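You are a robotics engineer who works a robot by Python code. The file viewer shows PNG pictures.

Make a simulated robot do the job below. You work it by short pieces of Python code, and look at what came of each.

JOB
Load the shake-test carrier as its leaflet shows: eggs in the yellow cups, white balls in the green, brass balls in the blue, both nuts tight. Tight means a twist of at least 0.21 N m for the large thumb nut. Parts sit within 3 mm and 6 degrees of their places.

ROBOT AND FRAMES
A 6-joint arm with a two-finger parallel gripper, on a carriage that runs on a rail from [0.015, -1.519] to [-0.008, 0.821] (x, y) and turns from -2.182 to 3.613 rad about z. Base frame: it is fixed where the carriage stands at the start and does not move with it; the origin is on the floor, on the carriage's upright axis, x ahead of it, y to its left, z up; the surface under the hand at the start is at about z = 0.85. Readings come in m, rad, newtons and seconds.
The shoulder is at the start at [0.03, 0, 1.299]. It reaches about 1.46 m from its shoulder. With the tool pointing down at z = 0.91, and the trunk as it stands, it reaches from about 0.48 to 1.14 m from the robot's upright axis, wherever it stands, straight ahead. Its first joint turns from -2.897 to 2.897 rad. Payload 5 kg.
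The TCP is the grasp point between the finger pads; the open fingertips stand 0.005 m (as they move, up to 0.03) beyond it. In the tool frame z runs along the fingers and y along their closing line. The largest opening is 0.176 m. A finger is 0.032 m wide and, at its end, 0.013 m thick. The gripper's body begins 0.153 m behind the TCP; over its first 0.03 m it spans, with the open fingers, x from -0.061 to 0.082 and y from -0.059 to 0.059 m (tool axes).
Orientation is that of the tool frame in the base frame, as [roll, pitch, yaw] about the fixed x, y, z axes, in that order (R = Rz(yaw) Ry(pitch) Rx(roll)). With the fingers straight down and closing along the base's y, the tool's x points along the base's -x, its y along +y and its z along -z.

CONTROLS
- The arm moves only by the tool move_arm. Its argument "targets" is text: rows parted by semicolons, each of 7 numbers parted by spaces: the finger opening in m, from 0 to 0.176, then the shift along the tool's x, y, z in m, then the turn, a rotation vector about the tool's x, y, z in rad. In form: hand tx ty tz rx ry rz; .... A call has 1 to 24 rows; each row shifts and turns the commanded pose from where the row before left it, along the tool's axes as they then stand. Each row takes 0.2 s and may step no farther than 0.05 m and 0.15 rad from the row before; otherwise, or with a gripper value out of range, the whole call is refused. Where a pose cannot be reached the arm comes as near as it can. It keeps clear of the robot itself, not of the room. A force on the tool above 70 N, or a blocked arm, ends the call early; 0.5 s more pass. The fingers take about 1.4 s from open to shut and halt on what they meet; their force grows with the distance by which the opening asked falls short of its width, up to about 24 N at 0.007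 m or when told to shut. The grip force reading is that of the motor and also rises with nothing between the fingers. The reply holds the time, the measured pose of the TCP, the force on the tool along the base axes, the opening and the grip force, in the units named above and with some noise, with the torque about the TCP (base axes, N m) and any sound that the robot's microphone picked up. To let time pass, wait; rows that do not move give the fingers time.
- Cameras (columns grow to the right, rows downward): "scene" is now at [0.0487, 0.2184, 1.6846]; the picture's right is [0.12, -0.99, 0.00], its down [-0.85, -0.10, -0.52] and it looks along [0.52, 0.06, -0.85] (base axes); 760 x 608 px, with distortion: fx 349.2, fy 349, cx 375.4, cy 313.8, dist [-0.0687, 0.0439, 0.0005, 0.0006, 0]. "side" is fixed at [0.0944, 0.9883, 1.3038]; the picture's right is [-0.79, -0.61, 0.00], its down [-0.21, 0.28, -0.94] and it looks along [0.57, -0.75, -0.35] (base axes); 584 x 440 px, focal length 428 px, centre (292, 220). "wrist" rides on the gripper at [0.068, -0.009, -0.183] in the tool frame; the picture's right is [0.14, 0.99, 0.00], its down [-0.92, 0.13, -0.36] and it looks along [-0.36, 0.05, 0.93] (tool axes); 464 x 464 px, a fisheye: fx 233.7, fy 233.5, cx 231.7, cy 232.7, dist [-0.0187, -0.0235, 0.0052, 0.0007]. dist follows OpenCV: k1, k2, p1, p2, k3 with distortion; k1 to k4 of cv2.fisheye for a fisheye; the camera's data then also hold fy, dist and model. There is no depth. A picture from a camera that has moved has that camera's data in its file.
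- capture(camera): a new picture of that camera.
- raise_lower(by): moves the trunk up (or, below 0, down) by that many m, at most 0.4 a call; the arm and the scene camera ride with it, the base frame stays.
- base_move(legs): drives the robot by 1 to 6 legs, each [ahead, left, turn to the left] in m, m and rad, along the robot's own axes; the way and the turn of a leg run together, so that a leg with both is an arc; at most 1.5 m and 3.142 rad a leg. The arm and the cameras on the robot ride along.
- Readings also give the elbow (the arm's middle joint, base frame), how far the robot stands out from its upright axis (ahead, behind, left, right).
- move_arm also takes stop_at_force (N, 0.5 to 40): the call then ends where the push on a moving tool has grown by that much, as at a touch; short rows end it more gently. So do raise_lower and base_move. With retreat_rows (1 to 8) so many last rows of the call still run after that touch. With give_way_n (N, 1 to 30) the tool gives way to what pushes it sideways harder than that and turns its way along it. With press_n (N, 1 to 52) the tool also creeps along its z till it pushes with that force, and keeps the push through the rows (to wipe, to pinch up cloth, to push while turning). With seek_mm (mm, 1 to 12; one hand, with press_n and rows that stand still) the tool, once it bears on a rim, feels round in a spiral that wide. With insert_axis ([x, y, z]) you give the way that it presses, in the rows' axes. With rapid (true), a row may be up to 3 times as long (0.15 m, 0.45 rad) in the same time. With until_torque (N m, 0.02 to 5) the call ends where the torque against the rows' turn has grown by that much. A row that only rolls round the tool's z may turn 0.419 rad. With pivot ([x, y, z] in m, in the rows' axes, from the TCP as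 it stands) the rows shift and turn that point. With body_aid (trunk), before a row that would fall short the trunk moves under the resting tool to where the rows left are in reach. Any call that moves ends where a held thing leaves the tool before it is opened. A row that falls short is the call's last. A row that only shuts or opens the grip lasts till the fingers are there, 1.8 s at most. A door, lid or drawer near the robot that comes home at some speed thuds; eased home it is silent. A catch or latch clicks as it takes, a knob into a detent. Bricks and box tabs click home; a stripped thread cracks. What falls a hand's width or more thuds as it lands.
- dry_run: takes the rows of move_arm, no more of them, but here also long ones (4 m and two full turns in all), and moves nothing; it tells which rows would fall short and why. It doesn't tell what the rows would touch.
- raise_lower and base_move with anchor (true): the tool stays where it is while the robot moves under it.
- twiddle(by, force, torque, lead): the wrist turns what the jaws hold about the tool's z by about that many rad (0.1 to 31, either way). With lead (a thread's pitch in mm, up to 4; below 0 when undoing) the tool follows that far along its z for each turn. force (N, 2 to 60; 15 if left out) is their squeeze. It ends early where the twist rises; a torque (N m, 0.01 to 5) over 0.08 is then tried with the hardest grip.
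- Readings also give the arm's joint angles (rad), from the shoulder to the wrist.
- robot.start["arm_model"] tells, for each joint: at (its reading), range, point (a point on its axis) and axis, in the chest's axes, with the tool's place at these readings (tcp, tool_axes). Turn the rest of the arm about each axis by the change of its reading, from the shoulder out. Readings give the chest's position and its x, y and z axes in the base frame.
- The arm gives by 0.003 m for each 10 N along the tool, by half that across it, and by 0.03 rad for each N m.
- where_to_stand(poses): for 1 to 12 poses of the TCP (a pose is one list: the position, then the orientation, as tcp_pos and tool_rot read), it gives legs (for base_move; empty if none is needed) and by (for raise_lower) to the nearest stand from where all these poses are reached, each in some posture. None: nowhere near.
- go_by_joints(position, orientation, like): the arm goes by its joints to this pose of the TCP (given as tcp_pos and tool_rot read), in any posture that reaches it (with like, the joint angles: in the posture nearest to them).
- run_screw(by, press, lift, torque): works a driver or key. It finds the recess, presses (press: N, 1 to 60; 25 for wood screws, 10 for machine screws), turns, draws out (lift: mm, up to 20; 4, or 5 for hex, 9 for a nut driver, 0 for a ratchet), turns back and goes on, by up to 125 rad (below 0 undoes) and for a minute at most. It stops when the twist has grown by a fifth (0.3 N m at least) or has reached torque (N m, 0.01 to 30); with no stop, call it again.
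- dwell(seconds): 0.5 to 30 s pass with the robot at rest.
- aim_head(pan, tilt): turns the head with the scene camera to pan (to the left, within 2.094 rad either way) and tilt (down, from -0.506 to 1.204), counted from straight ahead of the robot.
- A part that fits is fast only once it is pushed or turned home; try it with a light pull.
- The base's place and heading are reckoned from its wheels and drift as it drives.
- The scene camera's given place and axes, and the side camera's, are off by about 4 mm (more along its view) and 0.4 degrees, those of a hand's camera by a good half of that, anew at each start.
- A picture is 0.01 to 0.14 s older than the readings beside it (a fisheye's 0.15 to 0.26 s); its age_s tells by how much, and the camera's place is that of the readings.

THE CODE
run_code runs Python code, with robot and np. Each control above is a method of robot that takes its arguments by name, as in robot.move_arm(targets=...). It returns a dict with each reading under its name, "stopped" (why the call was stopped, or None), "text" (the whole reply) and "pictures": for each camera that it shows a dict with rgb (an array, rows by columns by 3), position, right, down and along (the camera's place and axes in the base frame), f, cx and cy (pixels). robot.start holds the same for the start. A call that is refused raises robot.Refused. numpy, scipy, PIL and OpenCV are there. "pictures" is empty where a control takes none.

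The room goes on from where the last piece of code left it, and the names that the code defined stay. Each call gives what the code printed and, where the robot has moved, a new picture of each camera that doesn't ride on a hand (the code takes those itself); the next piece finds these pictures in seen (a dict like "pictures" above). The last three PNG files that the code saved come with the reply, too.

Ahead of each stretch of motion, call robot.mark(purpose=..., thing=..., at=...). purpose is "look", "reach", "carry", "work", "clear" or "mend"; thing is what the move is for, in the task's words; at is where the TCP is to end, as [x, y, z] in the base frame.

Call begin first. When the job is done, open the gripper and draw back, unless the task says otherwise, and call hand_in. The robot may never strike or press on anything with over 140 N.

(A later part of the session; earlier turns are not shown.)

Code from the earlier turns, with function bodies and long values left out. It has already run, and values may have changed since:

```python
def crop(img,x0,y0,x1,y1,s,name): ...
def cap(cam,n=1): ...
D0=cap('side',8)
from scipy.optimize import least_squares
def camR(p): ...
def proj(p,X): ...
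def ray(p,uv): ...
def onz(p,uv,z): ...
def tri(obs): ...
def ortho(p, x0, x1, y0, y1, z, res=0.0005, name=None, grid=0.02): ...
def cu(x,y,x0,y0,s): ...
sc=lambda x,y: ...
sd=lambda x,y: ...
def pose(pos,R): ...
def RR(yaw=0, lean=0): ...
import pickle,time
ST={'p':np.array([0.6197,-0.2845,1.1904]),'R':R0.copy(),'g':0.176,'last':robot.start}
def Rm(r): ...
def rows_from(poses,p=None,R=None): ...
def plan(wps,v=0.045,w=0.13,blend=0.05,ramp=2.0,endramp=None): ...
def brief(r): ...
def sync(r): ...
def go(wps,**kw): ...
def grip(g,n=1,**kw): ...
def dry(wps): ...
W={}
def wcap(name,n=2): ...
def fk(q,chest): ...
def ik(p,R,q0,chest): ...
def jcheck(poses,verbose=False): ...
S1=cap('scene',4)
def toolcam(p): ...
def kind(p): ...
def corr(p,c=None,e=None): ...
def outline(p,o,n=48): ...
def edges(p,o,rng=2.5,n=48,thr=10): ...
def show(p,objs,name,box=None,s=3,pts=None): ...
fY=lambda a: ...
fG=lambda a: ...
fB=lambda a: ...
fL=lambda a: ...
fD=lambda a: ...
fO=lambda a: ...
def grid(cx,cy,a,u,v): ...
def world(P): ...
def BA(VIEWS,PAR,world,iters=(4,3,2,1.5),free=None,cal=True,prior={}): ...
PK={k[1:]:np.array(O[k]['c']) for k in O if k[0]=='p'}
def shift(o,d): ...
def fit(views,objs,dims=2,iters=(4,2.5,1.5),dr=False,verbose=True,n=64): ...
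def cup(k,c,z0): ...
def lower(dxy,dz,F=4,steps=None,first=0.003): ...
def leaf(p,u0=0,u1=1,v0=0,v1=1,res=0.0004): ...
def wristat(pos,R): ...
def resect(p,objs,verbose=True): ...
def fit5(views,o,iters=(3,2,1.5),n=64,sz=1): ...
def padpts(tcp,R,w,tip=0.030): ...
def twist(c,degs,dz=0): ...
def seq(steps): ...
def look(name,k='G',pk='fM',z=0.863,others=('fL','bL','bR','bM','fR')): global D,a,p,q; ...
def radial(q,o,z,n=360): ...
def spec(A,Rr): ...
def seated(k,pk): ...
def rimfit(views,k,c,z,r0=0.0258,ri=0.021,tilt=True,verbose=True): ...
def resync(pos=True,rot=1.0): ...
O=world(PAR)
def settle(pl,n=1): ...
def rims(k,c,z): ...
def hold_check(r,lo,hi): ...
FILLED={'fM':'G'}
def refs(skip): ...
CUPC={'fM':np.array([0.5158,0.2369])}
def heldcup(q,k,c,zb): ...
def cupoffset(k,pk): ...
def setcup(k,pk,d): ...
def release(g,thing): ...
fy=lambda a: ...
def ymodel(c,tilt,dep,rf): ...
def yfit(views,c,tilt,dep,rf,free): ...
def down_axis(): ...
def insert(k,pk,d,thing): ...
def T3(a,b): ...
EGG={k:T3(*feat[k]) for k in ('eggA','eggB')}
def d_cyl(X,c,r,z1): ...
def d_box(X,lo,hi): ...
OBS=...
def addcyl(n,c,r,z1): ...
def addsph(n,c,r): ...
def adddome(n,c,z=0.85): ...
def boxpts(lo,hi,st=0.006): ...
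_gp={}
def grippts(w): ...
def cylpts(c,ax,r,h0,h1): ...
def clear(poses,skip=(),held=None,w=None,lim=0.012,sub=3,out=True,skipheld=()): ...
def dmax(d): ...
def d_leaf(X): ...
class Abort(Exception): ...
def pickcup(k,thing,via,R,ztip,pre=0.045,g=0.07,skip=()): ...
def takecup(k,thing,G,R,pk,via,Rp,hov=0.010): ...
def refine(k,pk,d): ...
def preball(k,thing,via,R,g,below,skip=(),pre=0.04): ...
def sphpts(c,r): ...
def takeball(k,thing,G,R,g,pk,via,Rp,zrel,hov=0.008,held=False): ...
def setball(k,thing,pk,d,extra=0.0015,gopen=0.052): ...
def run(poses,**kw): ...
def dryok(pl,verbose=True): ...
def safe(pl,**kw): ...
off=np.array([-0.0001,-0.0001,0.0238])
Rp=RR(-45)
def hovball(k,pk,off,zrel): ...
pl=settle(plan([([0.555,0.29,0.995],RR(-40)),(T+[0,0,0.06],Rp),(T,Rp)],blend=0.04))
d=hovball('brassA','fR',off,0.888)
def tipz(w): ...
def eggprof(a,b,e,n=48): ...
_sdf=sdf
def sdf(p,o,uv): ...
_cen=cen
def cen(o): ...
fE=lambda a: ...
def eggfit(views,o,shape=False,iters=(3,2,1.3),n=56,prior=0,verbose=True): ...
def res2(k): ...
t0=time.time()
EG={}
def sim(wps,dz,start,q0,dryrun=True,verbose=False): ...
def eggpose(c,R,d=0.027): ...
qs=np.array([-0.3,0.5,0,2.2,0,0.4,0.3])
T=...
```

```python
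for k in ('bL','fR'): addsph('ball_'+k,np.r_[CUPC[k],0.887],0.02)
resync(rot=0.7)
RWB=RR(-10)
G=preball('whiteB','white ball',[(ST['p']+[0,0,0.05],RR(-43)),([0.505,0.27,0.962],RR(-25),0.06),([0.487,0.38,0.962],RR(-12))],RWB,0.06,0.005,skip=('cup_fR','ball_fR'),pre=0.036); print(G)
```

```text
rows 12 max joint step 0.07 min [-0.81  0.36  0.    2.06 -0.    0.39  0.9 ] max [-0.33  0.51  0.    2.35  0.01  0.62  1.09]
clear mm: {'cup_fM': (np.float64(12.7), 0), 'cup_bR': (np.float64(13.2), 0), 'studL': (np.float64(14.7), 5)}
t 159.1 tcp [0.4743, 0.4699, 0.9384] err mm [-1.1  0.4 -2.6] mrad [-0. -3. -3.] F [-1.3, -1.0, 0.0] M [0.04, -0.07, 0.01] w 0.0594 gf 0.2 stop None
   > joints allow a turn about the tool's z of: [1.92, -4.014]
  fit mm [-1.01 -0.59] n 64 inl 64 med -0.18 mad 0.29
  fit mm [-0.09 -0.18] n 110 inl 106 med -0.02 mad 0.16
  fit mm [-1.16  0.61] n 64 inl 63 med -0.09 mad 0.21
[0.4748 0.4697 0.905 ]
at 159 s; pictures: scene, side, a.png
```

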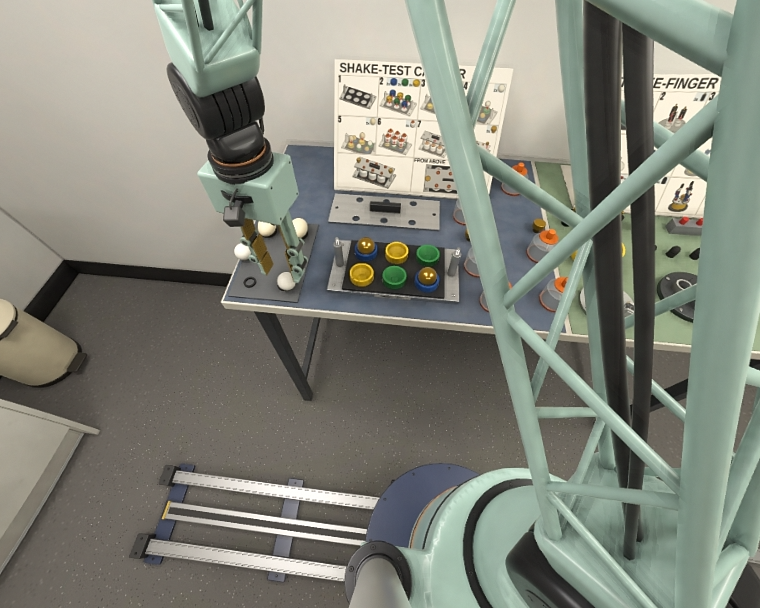

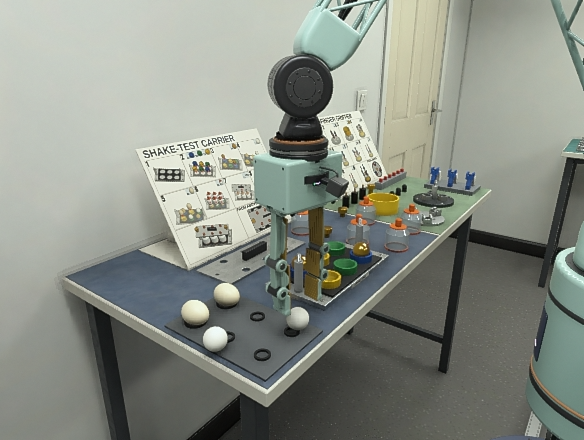

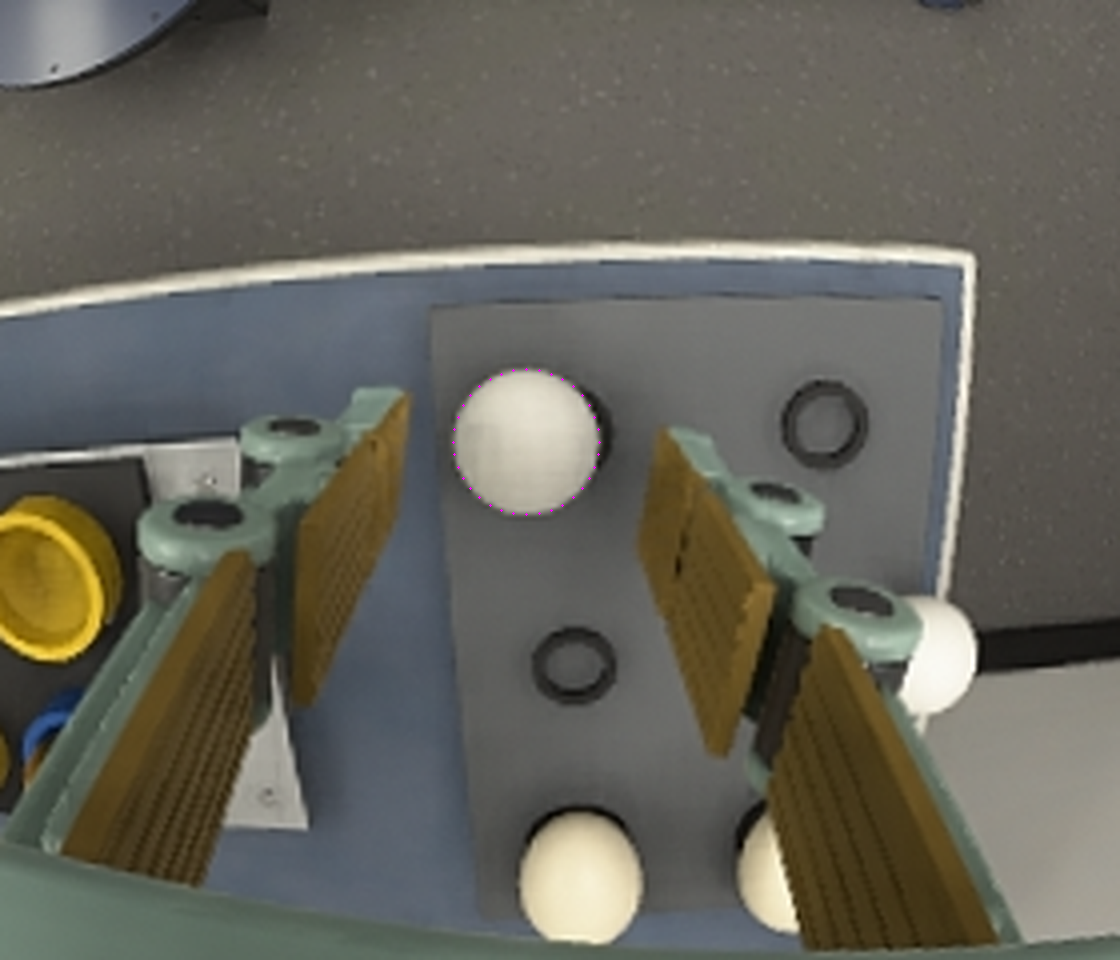

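```python
def takeball(k,thing,G,R,g,pk,via,Rp,zrel,hov=0.006,held=False,above=0.04):
    if not held: r=run(safe(settle(plan([(G,R)],v=0.025)),skip=(k,))); r=grip(g)
    r=ST['last']; p=wcap(k+'held')
    if not hold_check(r,0.036,0.043): return
    OBS.pop(k,None)
    tc=dict(corr(wristat(ST['p'],ST['R'])),rgb=p['rgb']); o=dict(O[k]); o['c']=np.array(o['c'])+(ST['p']-p['tcp'])*[0,0,1]; x,L=fit(tc,o)
    off=ST['R'].T@(L[0]['c']-ST['p']); print('off',off)
    T=np.r_[CUPC[pk],zrel+hov]-Rp@off
    robot.mark(purpose='carry',thing=thing,at=list(T-[0,0,hov]))
    pl=settle(plan(via+[(T+[0,0,above],Rp),(T,Rp)],blend=0.035)); r=run(safe(pl,held=sphpts(off,0.02),w=0.04,skipheld=('cup_'+pk,)))
    return hovball(k,pk,off,zrel)
d=takeball('whiteB','white ball',G,RWB,0.037,'fM',[(G+[0.002,-0.005,0.053],RR(-12)),([0.49,0.35,0.962],RR(-22))],RR(-40),0.888)
```

```text
rows 5 max joint step 0.02 min [-0.81  0.52  0.    2.07 -0.    0.5   0.99] max [-0.81  0.56  0.    2.08 -0.    0.55  0.99]
clear mm: {}
t 160.2 tcp [0.4757, 0.4691, 0.9033] err mm [ 0.9 -0.6 -1.7] mrad [-0. -3. -3.] F [-0.5, 0.1, -0.4] M [-0.02, 0.04, 0.0] w 0.0594 gf 0.0 stop None
   > joints allow a turn about the tool's z of: [1.92, -4.014]
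t 161.3 tcp [0.4755, 0.4689, 0.9036] err mm [ 0.7 -0.8 -1.4] mrad [ 1. -3. -3.] F [-0.5, -0.1, -0.1] M [0.0, 0.01, -0.03] w 0.0398 gf 6.7 stop None
   > mean force: [-0.09, -0.16, 0.04]
   > joints allow a turn about the tool's z of: [1.92, -4.014]
held True
  fit mm [-1.44  0.39] n 62 inl 57 med 0.03 mad 0.18
off [0.0008 0.     0.0262]
rows 10 max joint step 0.07 min [-0.81  0.39  0.    2.08 -0.    0.4   1.  ] max [-0.45  0.53  0.    2.3  -0.    0.58  1.16]
clear mm: {'cup_fM': (np.float64(6.6), 8), 'held>tray': (np.float64(9.3), 8), 'held>mat': (np.float64(10.9), 0), 'cup_fR': (np.float64(12.3), 8), 'held>carrier': (np.float64(14.3), 8), 'cup_fL': (np.float64(14.4), 8), 'held>table': (np.float64(14.9), 0)}
t 163.8 tcp [0.5168, 0.2365, 0.9206] err mm [0.4 0.2 0.4] mrad [0. 1. 2.] F [-0.1, -0.9, 0.2] M [0.01, -0.05, -0.01] w 0.0398 gf 6.1 stop None
   > joints allow a turn about the tool's z of: [1.745, -4.189]
  fit mm [ 0.   -0.1   1.11] n 361 inl 285 med 0.06 mad 0.37
  fit mm [-0.56 -0.48 -2.45] n 158 inl 124 med -0.06 mad 0.33
cup-ball mm [ 0.2101  0.3154 -3.9194]
at 164 s; pictures: scene, side, a.png
```

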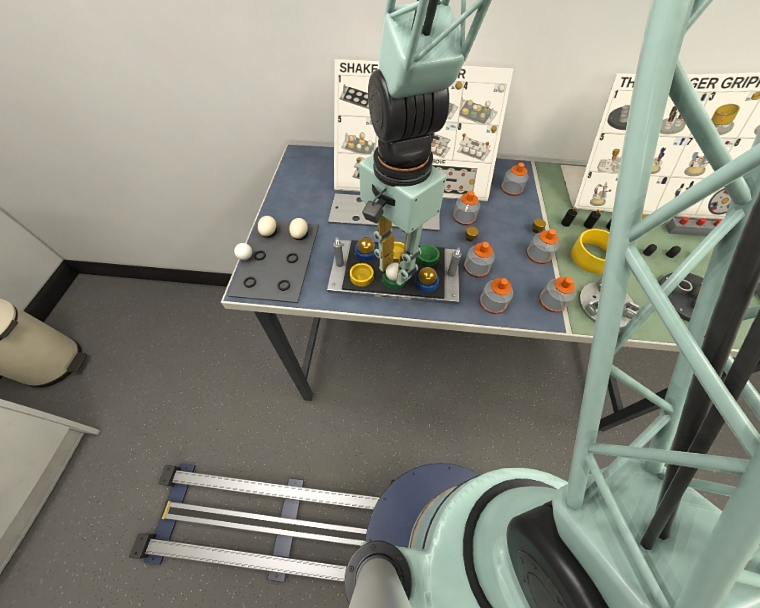

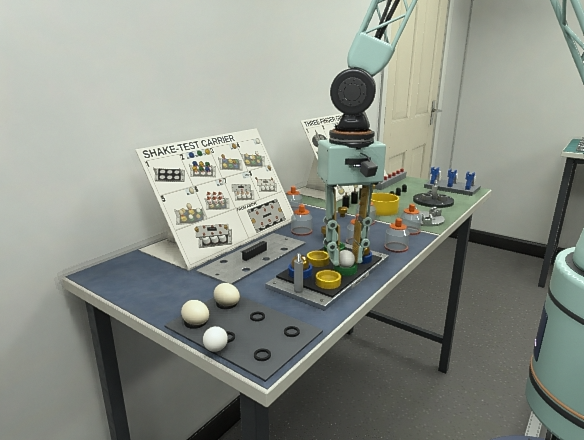

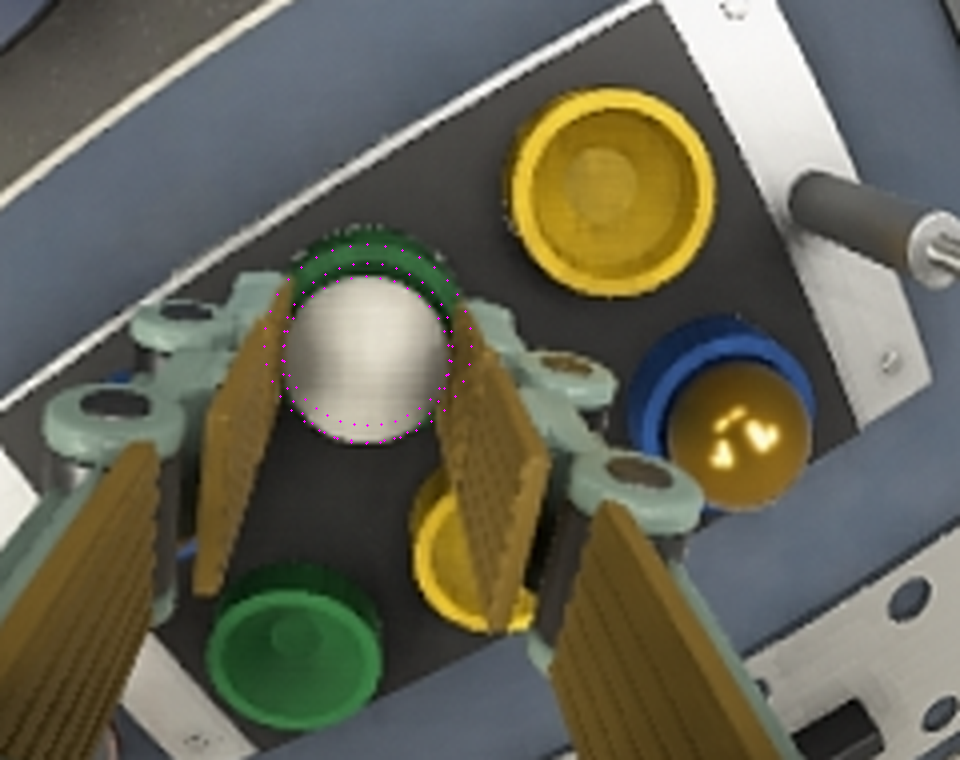

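```python
setball('whiteB','white ball','fM',d,extra=0.001); addsph('ball_fM',np.r_[CUPC['fM'],0.887],0.02)
RWA=RR(15)
G=preball('whiteA','white ball',[(ST['p']+[0,0,0.045],RR(-38)),([0.495,0.34,0.962],RR(-15),0.06),([0.50,0.46,0.965],RR(2))],RWA,0.06,0.005,skip=('cup_fM','ball_fM'),pre=0.036); print(G)
```

```text
t 165.2 tcp [0.5181, 0.236, 0.9152] err mm [ 1.5 -0.6 -0.1] mrad [-1. -0.  2.] F [0.6, 0.1, -0.5] M [0.05, 0.04, 0.0] w 0.0398 gf 7.1 stop stopped in row 4: the force on the tool changed by as much as was asked; the commanded pose now lies on the row's line, as far along as the tool got
   > joints allow a turn about the tool's z of: [1.745, -4.189]
   > stopped in row 4: the force on the tool changed by as much as was asked; the commanded pose now lies on the row's line, as far along as the tool got
went 0.00539999999999996 of 0.003919369796058225
t 166.0 tcp [0.5181, 0.236, 0.9152] err mm [0. 0. 0.] mrad [-1. -0.  2.] F [-1.0, -0.3, 0.5] M [-0.02, -0.02, 0.01] w 0.0519 gf 0.1 stop None
   > mean force: [-0.05, 0.02, 0.19]
   > joints allow a turn about the tool's z of: [1.745, -4.189]
rows 14 max joint step 0.09 min [-0.85  0.39  0.    1.72 -0.    0.43  0.59] max [-0.45  0.67  0.    2.29 -0.    0.78  1.14]
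clear mm: {'cup_fR': (np.float64(9.4), 0), 'studL': (np.float64(11.0), 4), 'ball_fR': (np.float64(12.0), 0), 'cup_fL': (np.float64(12.4), 0), 'cup_bM': (np.float64(12.8), 0)}
t 169.2 tcp [0.552, 0.5949, 0.9395] err mm [ 0.9 -0.   2.1] mrad [ 0.  2. -1.] F [-0.1, 1.0, 0.5] M [-0.01, 0.0, -0.04] w 0.0598 gf 0.0 stop None
   > joints allow a turn about the tool's z of: [2.269, -3.491]
  fit mm [ 0.84 -1.16] n 61 inl 60 med 0.05 mad 0.15
  fit mm [ 0.1  -0.06] n 122 inl 109 med -0.02 mad 0.23
  fit mm [ 0.34 -0.52] n 61 inl 59 med -0.01 mad 0.21
[0.5513 0.5946 0.9014]
at 169 s; pictures: scene, side, a.png
```

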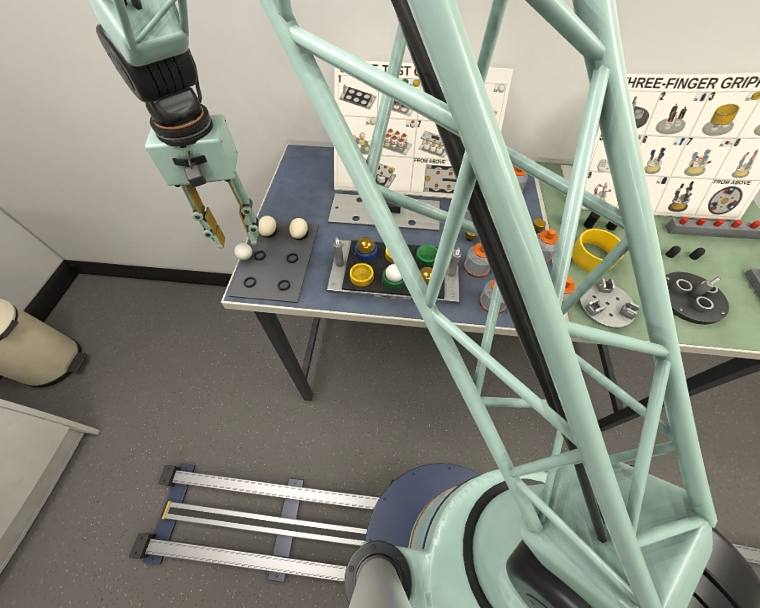

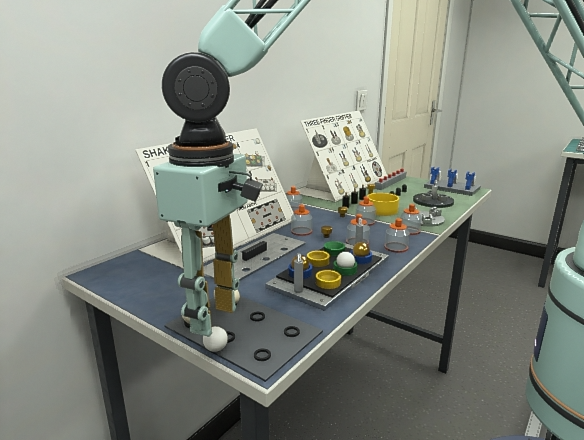

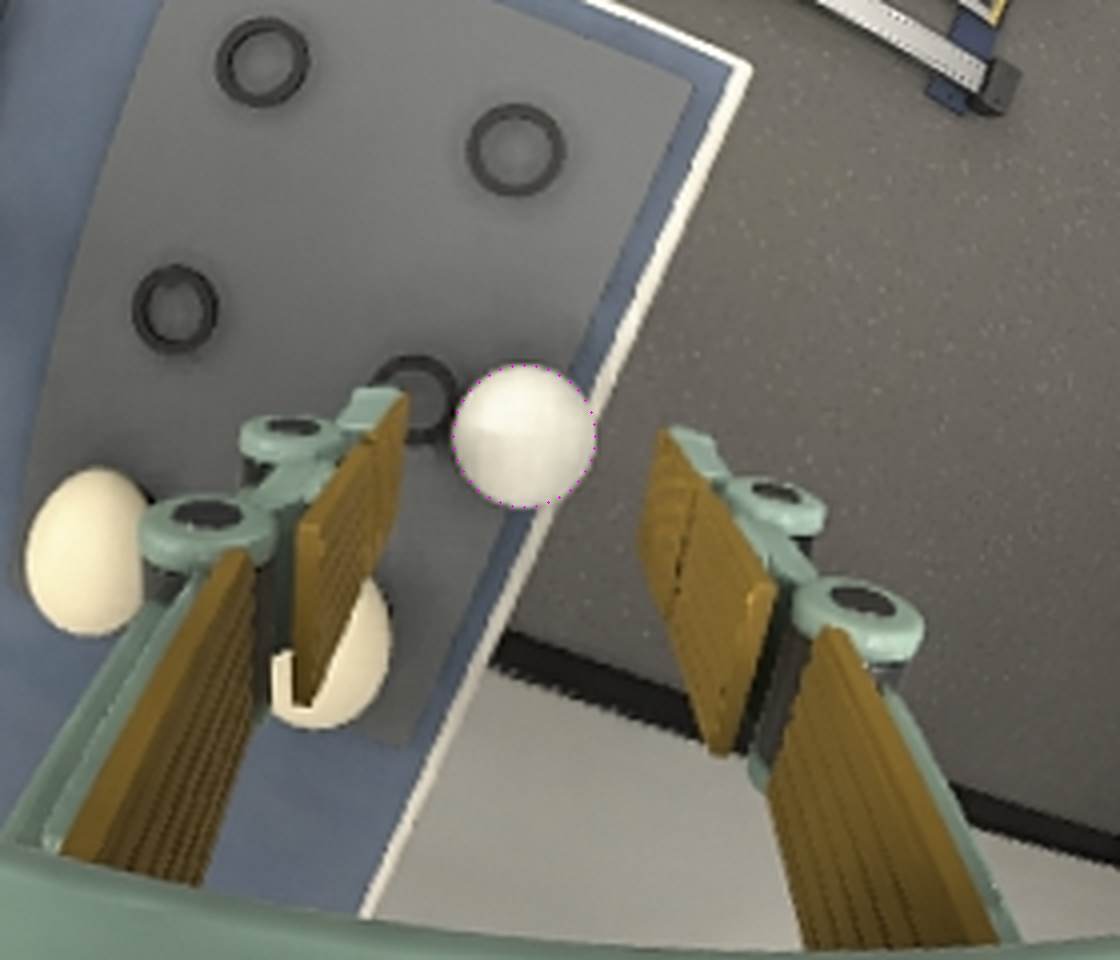

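```python
G=G+[0,-0.0005,-0.001]
d=takeball('whiteA','white ball',G,RWA,0.037,'bR',[(G+[0,0,0.07],RR(17)),([0.63,0.40,0.985],RR(30)),([0.62,0.26,0.98],RR(38))],RR(42),0.888,above=0.045)
if d is not None and np.hypot(*d[:2])<0.004:
    setball('whiteA','white ball','bR',d,extra=0.0005); addsph('ball_bR',np.r_[CUPC['bR'],0.887],0.02)
```

```text
rows 5 max joint step 0.02 min [-0.85  0.67  0.    1.73 -0.    0.69  0.59] max [-0.85  0.7   0.    1.74  0.    0.74  0.59]
clear mm: {'mat': (np.float64(13.5), 3)}
t 170.4 tcp [0.5514, 0.5938, 0.8993] err mm [ 0.1 -0.3 -1.1] mrad [ 0.  2. -3.] F [-0.1, -0.6, 1.0] M [0.01, 0.05, -0.01] w 0.0598 gf 0.1 stop None
   > joints allow a turn about the tool's z of: [2.443, -3.491]
t 170.9 tcp [0.5513, 0.5937, 0.8994] err mm [ 0.  -0.4 -1. ] mrad [ 0.  2. -3.] F [0.1, -0.9, 0.1] M [-0.02, 0.02, -0.01] w 0.04 gf 5.2 stop None
   > mean force: [0.02, 0.2, -0.11]
   > joints allow a turn about the tool's z of: [2.443, -3.491]
held True
  fit mm [ 0.1  -0.19] n 62 inl 55 med -0.14 mad 0.23
off [-0.      0.0006  0.0256]
rows 16 max joint step 0.10 min [-0.85  0.43  0.    1.72 -0.    0.45 -0.44] max [-0.29  0.69  0.    2.22 -0.    0.79  0.58]
clear mm: {'cup_bR': (np.float64(5.9), 14), 'held>mat': (np.float64(6.7), 0), 'held>tray': (np.float64(9.3), 14), 'held>table': (np.float64(10.7), 0), 'cup_bM': (np.float64(13.0), 14), 'held>carrier': (np.float64(14.3), 14)}
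t 174.4 tcp [0.5884, 0.1666, 0.9191] err mm [ 0.1  0.2 -0.5] mrad [0. 0. 3.] F [0.2, -0.5, 0.5] M [-0.04, -0.02, 0.01] w 0.0396 gf 5.1 stop None
   > joints allow a turn about the tool's z of: [3.316, -2.443]
  fit mm [ 2.17 -1.55  1.25] n 377 inl 301 med 0.07 mad 0.30
  fit mm [-0.27  1.52  1.96] n 146 inl 120 med 0.01 mad 0.27
cup-ball mm [ 0.1575 -1.7594 -7.4917]
t 175.9 tcp [0.589, 0.1652, 0.9134] err mm [0.6 0.2 1.8] mrad [1. 1. 1.] F [-0.3, 0.4, 0.4] M [0.03, 0.0, 0.03] w 0.0396 gf 6.1 stop stopped in row 5: the force on the tool changed by as much as was asked; the commanded pose now lies on the row's line, as far along as the tool got
   > joints allow a turn about the tool's z of: [3.491, -2.443]
   > stopped in row 5: the force on the tool changed by as much as was asked; the commanded pose now lies on the row's line, as far along as the tool got
went 0.005700000000000038 of 0.007491703610778111
t 176.5 tcp [0.5891, 0.1652, 0.9133] err mm [ 0.1  0.  -0.1] mrad [1. 1. 1.] F [0.5, -0.2, 0.5] M [0.02, -0.01, -0.01] w 0.0517 gf 0.0 stop None
   > mean force: [0.05, -0.15, 0.32]
   > joints allow a turn about the tool's z of: [3.491, -2.443]
at 177 s; pictures: scene, side, a.png
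```

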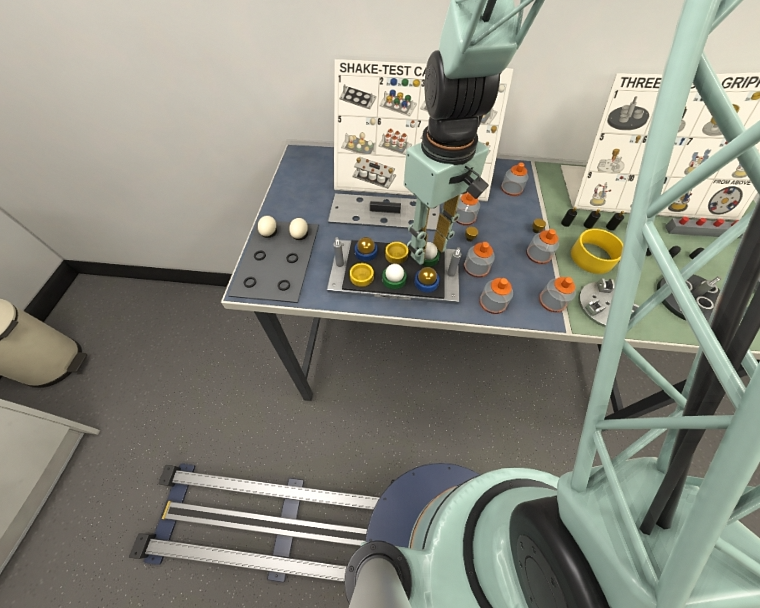

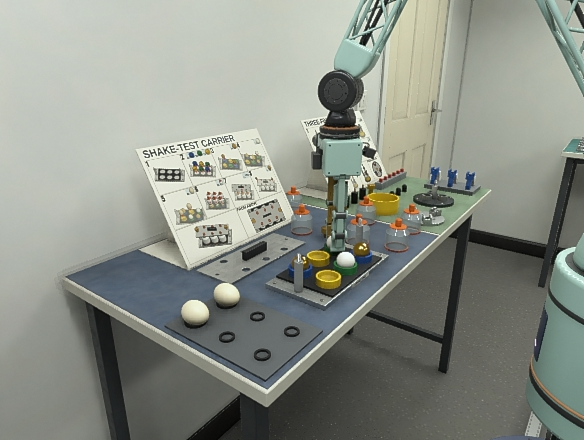

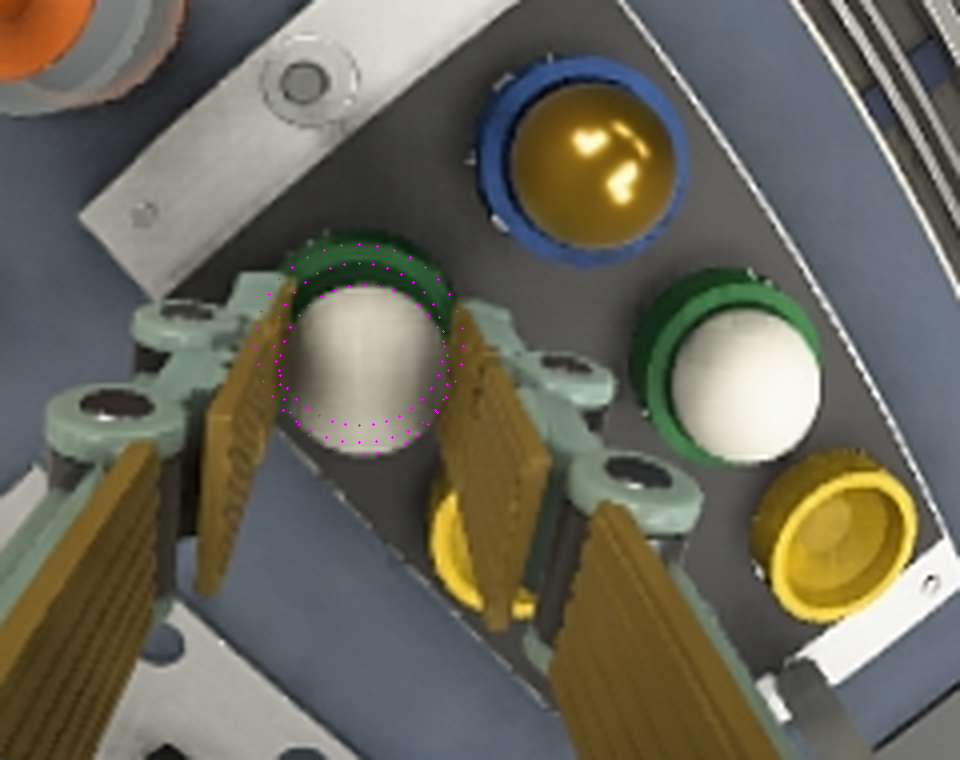

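```python
def eggpts(o):
    h,r=eggprof(o['a'],o['r']+0.0004,o['e'],14); ax=np.array(o['ax']); u=np.cross(ax,[0.1,1,0.1]); u/=np.linalg.norm(u); v=np.cross(ax,u); a=np.linspace(0,2*np.pi,16,endpoint=False)
    return np.vstack([np.array(o['c'])+ax*hh+rr*(np.outer(np.cos(a),u)+np.outer(np.sin(a),v)) for hh,rr in zip(h,r)])
for k in EG:
    EG[k].update(a=0.028,r=0.0215,e=0.09); OBS[k]=lambda X,c=EG[k]['c']:np.linalg.norm(X-c-np.clip(X[:,:1]-c[0],-0.0065,0.0065)*[1,0,0],axis=1)-0.022
    addcyl('ring'+k,EG[k]['c'],0.0205,0.859)
for c in ((0.479,0.482),(0.479,0.562),(0.559,0.482),(0.559,0.562)): addcyl('ring%.2f%.2f'%c,c,0.014,0.858)
TH=52; CON=np.array([-0.0025,0,0.027])   # where the widest section is to lie in the tool frame
for pk in ('fL','bM'):
    for yaw in (20,10,0,-10,-20,-30,-45):
        R2=RR(yaw,TH-90); T=np.r_[PK[pk],0.8935]-R2@CON
        print(pk,yaw,end=' '); clear([(T,R2,0.054)],lim=0.016,skip=())
R1=RR(0.8,TH); k='eggB'; G=EG[k]['c']-0.0025*EG[k]['ax']-R1@CON; print(G)
clear([(G,R1,0.058)],lim=0.02);
pl=settle(plan([(ST['p']+[0,0,0.055],RR(38)),([0.63,0.32,0.99],RR(12,2),0.058),([0.62,0.45,0.985],RR(2,28)),(G-R1[:,2]*0.075,R1),(G-R1[:,2]*0.04,R1)],w=0.09))
jcheck(pl,True); clear(pl,skip=('cup_bR','ball_bR'),lim=0.02); dryok(pl)
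```

```text
fL 20 clear mm: {'studL': (np.float64(-2.9), 0), 'cup_fL': (np.float64(1.9), 0), 'cup_fM': (np.float64(11.4), 0), 'ball_fM': (np.float64(11.5), 0), 'tray': (np.float64(15.5), 0)}
fL 10 clear mm: {'studL': (np.float64(-6.0), 0), 'cup_fL': (np.float64(1.9), 0), 'cup_fM': (np.float64(8.5), 0), 'ball_fM': (np.float64(12.0), 0), 'tray': (np.float64(15.5), 0)}
fL 0 clear mm: {'studL': (np.float64(-6.5), 0), 'cup_fL': (np.float64(1.9), 0), 'cup_fM': (np.float64(6.3), 0), 'ball_fM': (np.float64(11.9), 0), 'tray': (np.float64(15.5), 0)}
fL -10 clear mm: {'studL': (np.float64(-1.3), 0), 'cup_fL': (np.float64(1.9), 0), 'cup_fM': (np.float64(5.3), 0), 'ball_fM': (np.float64(5.5), 0), 'tray': (np.float64(15.5), 0)}
fL -20 clear mm: {'ball_fM': (np.float64(-1.0), 0), 'cup_fL': (np.float64(1.9), 0), 'studL': (np.float64(2.0), 0), 'cup_fM': (np.float64(6.1), 0), 'tray': (np.float64(15.5), 0)}
fL -30 clear mm: {'ball_fM': (np.float64(-2.0), 0), 'cup_fL': (np.float64(1.9), 0), 'studL': (np.float64(3.4), 0), 'cup_fM': (np.float64(9.0), 0), 'ball_bL': (np.float64(14.2), 0), 'tray': (np.float64(15.5), 0)}
fL -45 clear mm: {'cup_fL': (np.float64(1.9), 0), 'studL': (np.float64(4.5), 0), 'ball_bL': (np.float64(5.3), 0), 'ball_fM': (np.float64(6.4), 0), 'cup_bL': (np.float64(14.7), 0), 'cup_fM': (np.float64(15.3), 0), 'tray': (np.float64(15.5), 0)}
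bM 20 clear mm: {'ball_bL': (np.float64(-0.9), 0), 'cup_bM': (np.float64(1.9), 0), 'cup_bL': (np.float64(5.9), 0), 'ball_bR': (np.float64(10.4), 0), 'cup_bR': (np.float64(11.4), 0), 'tray': (np.float64(15.5), 0)}
bM 10 clear mm: {'cup_bM': (np.float64(1.9), 0), 'cup_bL': (np.float64(5.3), 0), 'ball_bL': (np.float64(5.8), 0), 'cup_bR': (np.float64(8.5), 0), 'ball_bR': (np.float64(10.9), 0), 'tray': (np.float64(15.5), 0)}
bM 0 clear mm: {'cup_bM': (np.float64(1.9), 0), 'cup_bR': (np.float64(6.3), 0), 'cup_bL': (np.float64(6.5), 0), 'ball_bR': (np.float64(11.2), 0), 'ball_bL': (np.float64(11.2), 0), 'tray': (np.float64(15.5), 0)}
bM -10 clear mm: {'cup_bM': (np.float64(1.9), 0), 'ball_bR': (np.float64(4.9), 0), 'cup_bR': (np.float64(5.3), 0), 'cup_bL': (np.float64(8.8), 0), 'ball_bL': (np.float64(10.8), 0), 'tray': (np.float64(15.5), 0)}
bM -20 clear mm: {'ball_bR': (np.float64(-1.6), 0), 'cup_bM': (np.float64(1.9), 0), 'cup_bR': (np.float64(6.1), 0), 'ball_bL': (np.float64(10.4), 0), 'cup_bL': (np.float64(11.7), 0), 'tray': (np.float64(15.5), 0)}
bM -30 clear mm: {'ball_bR': (np.float64(-3.0), 0), 'cup_bM': (np.float64(1.9), 0), 'cup_bR': (np.float64(9.0), 0), 'ball_bL': (np.float64(10.9), 0), 'cup_bL': (np.float64(15.0), 0), 'tray': (np.float64(15.5), 0)}
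bM -45 clear mm: {'cup_bM': (np.float64(1.9), 0), 'ball_bR': (np.float64(5.6), 0), 'cup_bR': (np.float64(15.3), 0), 'tray': (np.float64(15.5), 0), 'ball_fM': (np.float64(16.0), 0)}
[0.6163 0.4829 0.8894]
clear mm: {'mat': (np.float64(2.4), 0), 'table': (np.float64(6.4), 0), 'eggB': (np.float64(6.9), 0), 'eggA': (np.float64(7.0), 0), 'ringeggB': (np.float64(8.6), 0), 'ringeggA': (np.float64(17.1), 0)}
[0.589 0.166 0.931] [-0.29  0.46  0.    2.21 -0.    0.47 -0.42] 0.0
[0.593 0.179 0.96 ] [-0.31  0.43  0.    2.17  0.    0.54 -0.34] 0.0
[0.598 0.201 0.972] [-0.34  0.42  0.    2.14  0.    0.57 -0.22] 0.0
[0.606 0.23  0.977] [-0.38  0.43  0.    2.11 -0.    0.59 -0.09] 0.0
[0.614 0.261 0.982] [-0.42  0.44  0.    2.07 -0.    0.61  0.04] 0.0
[0.622 0.291 0.986] [-0.46  0.46  0.    2.03 -0.01  0.63  0.17] 0.0
[0.626 0.322 0.988] [-0.5   0.47  0.    1.99 -0.02  0.64  0.31] 0.0
[0.627 0.345 0.989] [-0.55  0.46  0.    2.02 -0.1   0.55  0.45] 0.0
[0.626 0.369 0.988] [-0.6   0.45  0.    2.05 -0.22  0.47  0.64] 0.0
[0.624 0.393 0.987] [-0.66  0.45  0.    2.08 -0.41  0.4   0.91] 0.0
[0.622 0.416 0.986] [-0.71  0.46  0.    2.1  -0.68  0.36  1.25] 0.0
[0.616 0.436 0.982] [-0.77  0.47  0.    2.13 -1.01  0.36  1.65] 0.0
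[0.608 0.45  0.975] [-0.83  0.48  0.    2.17 -1.34  0.39  2.05] 0.0
[0.598 0.46  0.968] [-0.89  0.5   0.    2.21 -1.62  0.46  2.37] 0.0
[0.585 0.468 0.958] [-0.94  0.54  0.    2.26 -1.8   0.57  2.62] 0.0
[0.573 0.474 0.947] [-1.    0.58  0.    2.3  -1.91  0.69  2.8 ] 0.0
[0.569 0.478 0.938] [-1.03  0.62  0.    2.32 -1.97  0.8   2.91] 0.0
[0.575 0.482 0.922] [-1.04  0.66  0.    2.32 -2.    0.83  2.95] 0.0
[0.585 0.482 0.914] [-1.02  0.68  0.    2.31 -2.02  0.83  2.96] 0.0
[0.585 0.482 0.914] [-1.02  0.68  0.    2.31 -2.02  0.83  2.96] 0.0
rows 20 max joint step 0.40 min [-1.04  0.42  0.    1.99 -2.02  0.36 -0.42] max [-0.29  0.68  0.    2.32  0.    0.83  2.96]
clear mm: {'cup_bM': (np.float64(10.4), 0), 'cup_fR': (np.float64(14.7), 0), 'eggB': (np.float64(17.5), 18)}
at 177 s; pictures: scene, side
```

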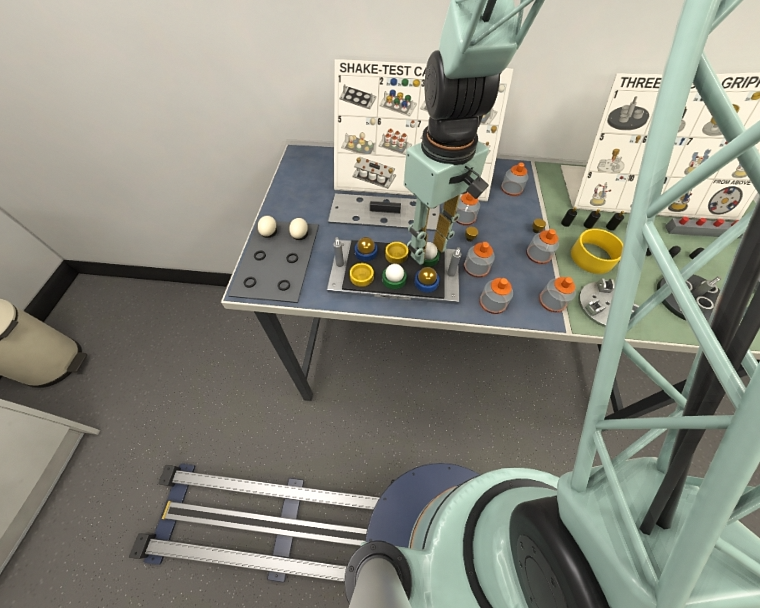

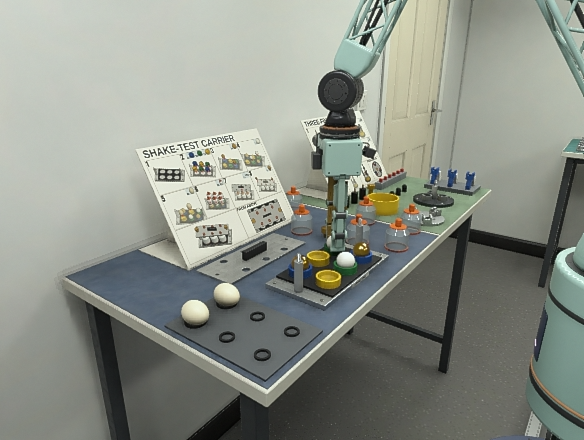

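```python
TH=50; CON=np.array([-0.002,0,0.027])
for yaw in (40,50,60,70):
    R2=RR(yaw,TH-90); T=np.r_[PK['fL'],0.8935]-R2@CON
    print(yaw,end=' '); clear([(T,R2,0.054)],lim=0.02,skip=())
R1=RR(0.8,TH); k='eggB'; G=EG[k]['c']-0.0025*EG[k]['ax']-R1@CON; print(G)
robot.mark(purpose='reach',thing='egg',at=list(G))
pl=settle(plan([(ST['p']+[0,0,0.055],RR(38)),([0.635,0.33,0.985],RR(12,2),0.058),([0.635,0.46,0.975],RR(2,28)),(G-R1[:,2]*0.07,R1),(G-R1[:,2]*0.04,R1)],w=0.085),2)
r=run(safe(pl,skip=('cup_bR','ball_bR'))); print(r['joint angles'])
p=wcap('eggBpre',3); q=corr(p); Sx=cap('scene',3); D=cap('side',2)
tc=dict(corr(wristat(p['tcp'],p['R'])),rgb=p['rgb'])
a=eggfit([q,corr(Sx),corr(D)],EG[k]); a2=eggfit([tc],EG[k],prior=200)
show(tc,[EG[k]],'a.png',(100,100,380,340),4); crop(D['rgb'],150,130,400,380,4,'b.png')
```

```text
40 clear mm: {'studL': (np.float64(1.1), 0), 'cup_fL': (np.float64(1.9), 0), 'ball_bL': (np.float64(7.1), 0), 'tray': (np.float64(14.9), 0), 'ball_fM': (np.float64(15.0), 0), 'cup_bL': (np.float64(15.8), 0), 'cup_fM': (np.float64(18.4), 0), 'carrier': (np.float64(19.9), 0)}
50 clear mm: {'ball_bL': (np.float64(0.5), 0), 'cup_fL': (np.float64(1.9), 0), 'studL': (np.float64(11.9), 0), 'cup_bL': (np.float64(12.3), 0), 'tray': (np.float64(14.9), 0), 'carrier': (np.float64(19.9), 0)}
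60 clear mm: {'ball_bL': (np.float64(-4.0), 0), 'cup_fL': (np.float64(1.9), 0), 'cup_bL': (np.float64(8.5), 0), 'tray': (np.float64(14.9), 0), 'studL': (np.float64(17.7), 0), 'carrier': (np.float64(19.9), 0)}
70 clear mm: {'ball_bL': (np.float64(-1.9), 0), 'cup_fL': (np.float64(1.9), 0), 'cup_bL': (np.float64(5.9), 0), 'studL': (np.float64(7.5), 0), 'tray': (np.float64(14.9), 0), 'carrier': (np.float64(19.9), 0)}
[0.6172 0.4829 0.8905]
rows 22 max joint step 0.37 min [-1.02  0.42  0.    1.99 -2.    0.35 -0.42] max [-0.29  0.66  0.    2.3   0.    0.78  2.92]
clear mm: {'cup_bM': (np.float64(10.3), 0), 'cup_fR': (np.float64(14.6), 0)}
t 181.2 tcp [0.5848, 0.4818, 0.916] err mm [-1.7 -0.7 -0.2] mrad [-2.  3.  1.] F [0.7, 0.1, 0.5] M [-0.01, 0.03, 0.0] w 0.0575 gf 0.1 stop None
   > mean force: [0.28, -0.11, 0.02]
   > joints allow a turn about the tool's z of: [0.0, -5.934]
[-1.012, 0.661, 0.0, 2.295, -1.993, 0.784, 2.918]
  egg c [0.6377 0.482  0.8749] ax [-0.9983 -0.0164  0.0566] a 0.0280 r 0.0215 e 0.090 n 109 85
  egg c [0.6385 0.481  0.8736] ax [-0.9999 -0.017  -0.0005] a 0.0280 r 0.0215 e 0.090 n 61 59
at 181 s; pictures: scene, side, a.png, b.png
```

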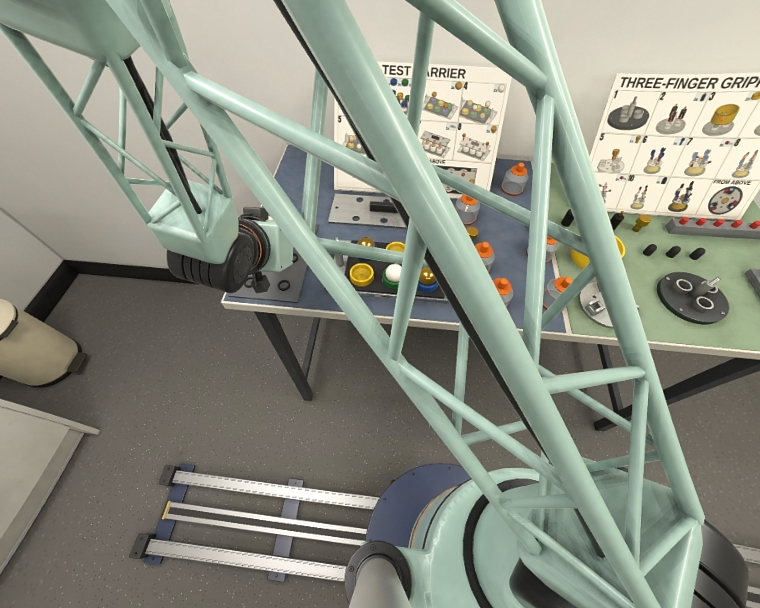

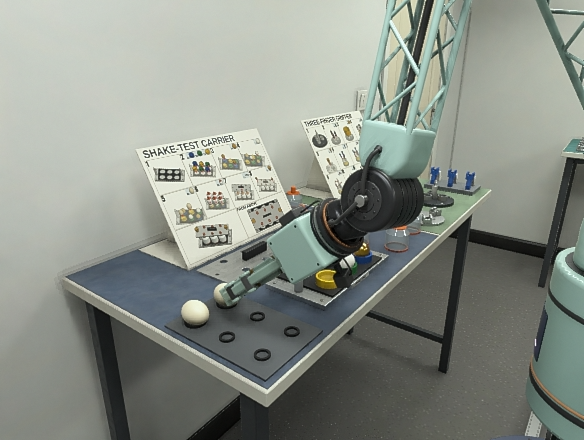

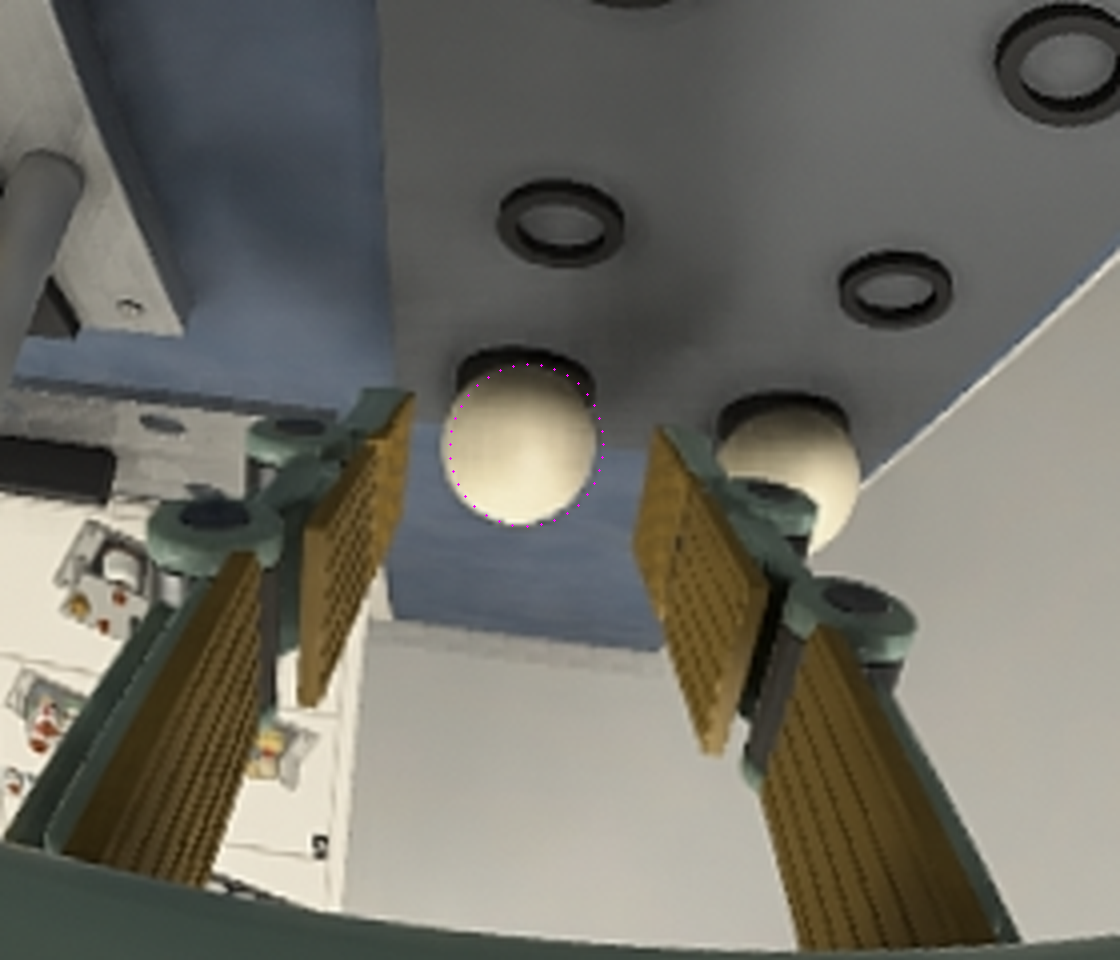

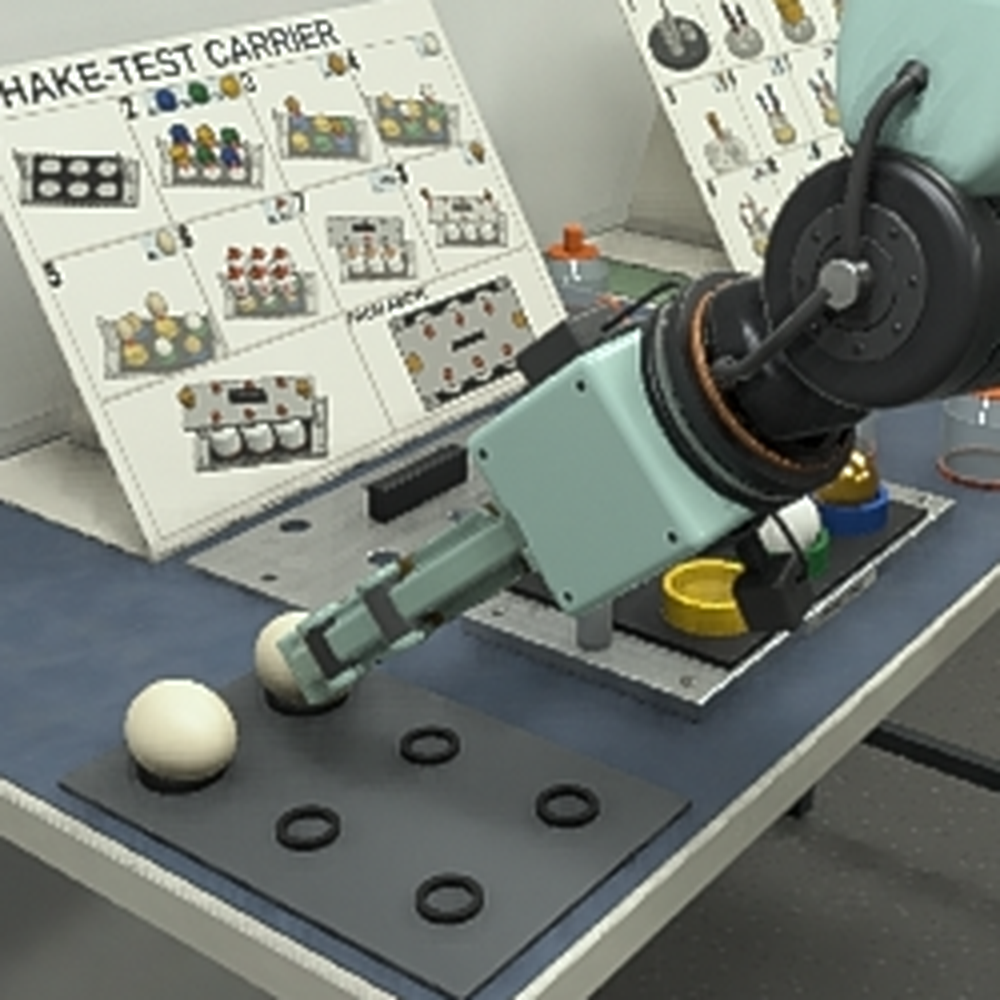

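```python
e=np.array(ST['last']['tcp_pos'])-ST['p']
Gc=G+np.array([0.0008,-0.0018,-0.0002])-0.7*e
pl=plan([(Gc,R1)],v=0.012); r=run(safe(settle(pl),skip=('eggB',),minc=0.003))
r=grip(0.040)
p=wcap('eggBheld',3); q=corr(p); D=cap('side',2); tc=dict(corr(wristat(p['tcp'],p['R'])),rgb=p['rgb'])
a=eggfit([q,corr(D)],EG[k]); a2=eggfit([tc],EG[k],prior=100); print('tool frame',p['R'].T@(a2['c']-0.0025*a2['ax']-p['tcp']),p['R'].T@a2['ax'])
show(tc,[a2],'a.png',(160,150,320,300),6); show(corr(D),[a],'b.png',(185,260,275,330),12);
```

```text
rows 7 max joint step 0.02 min [-1.    0.67  0.    2.26 -2.06  0.78  2.92] max [-0.96  0.72  0.    2.29 -2.01  0.78  2.95]
clear mm: {'mat': (np.float64(3.0), 5), 'table': (np.float64(7.0), 5), 'ringeggB': (np.float64(7.3), 5), 'eggA': (np.float64(7.6), 5)}
t 182.9 tcp [0.6177, 0.4817, 0.8895] err mm [-1.5  0.1 -1. ] mrad [-2.  3.  1.] F [-0.8, -0.4, 1.0] M [-0.02, -0.01, -0.02] w 0.0575 gf 0.1 stop None
   > joints allow a turn about the tool's z of: [0.0, -5.934]
t 183.7 tcp [0.6177, 0.4817, 0.8897] err mm [-1.5  0.1 -0.8] mrad [-2.  3.  1.] F [0.2, -0.6, -0.8] M [0.02, -0.02, 0.04] w 0.042 gf 4.2 stop None
   > mean force: [-0.18, -0.19, -0.15]
   > joints allow a turn about the tool's z of: [0.0, -5.934]
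  egg c [0.6373 0.481  0.8754] ax [-0.9973  0.0362  0.064 ] a 0.0280 r 0.0215 e 0.090 n 69 53
  egg c [0.6379 0.4824 0.8735] ax [-0.9986  0.0495  0.02  ] a 0.0280 r 0.0215 e 0.090 n 38 38
tool frame [-0.0022  0.0002  0.0279] [ 0.628   0.0642 -0.7756]
at 184 s; pictures: scene, side, a.png, b.png
```

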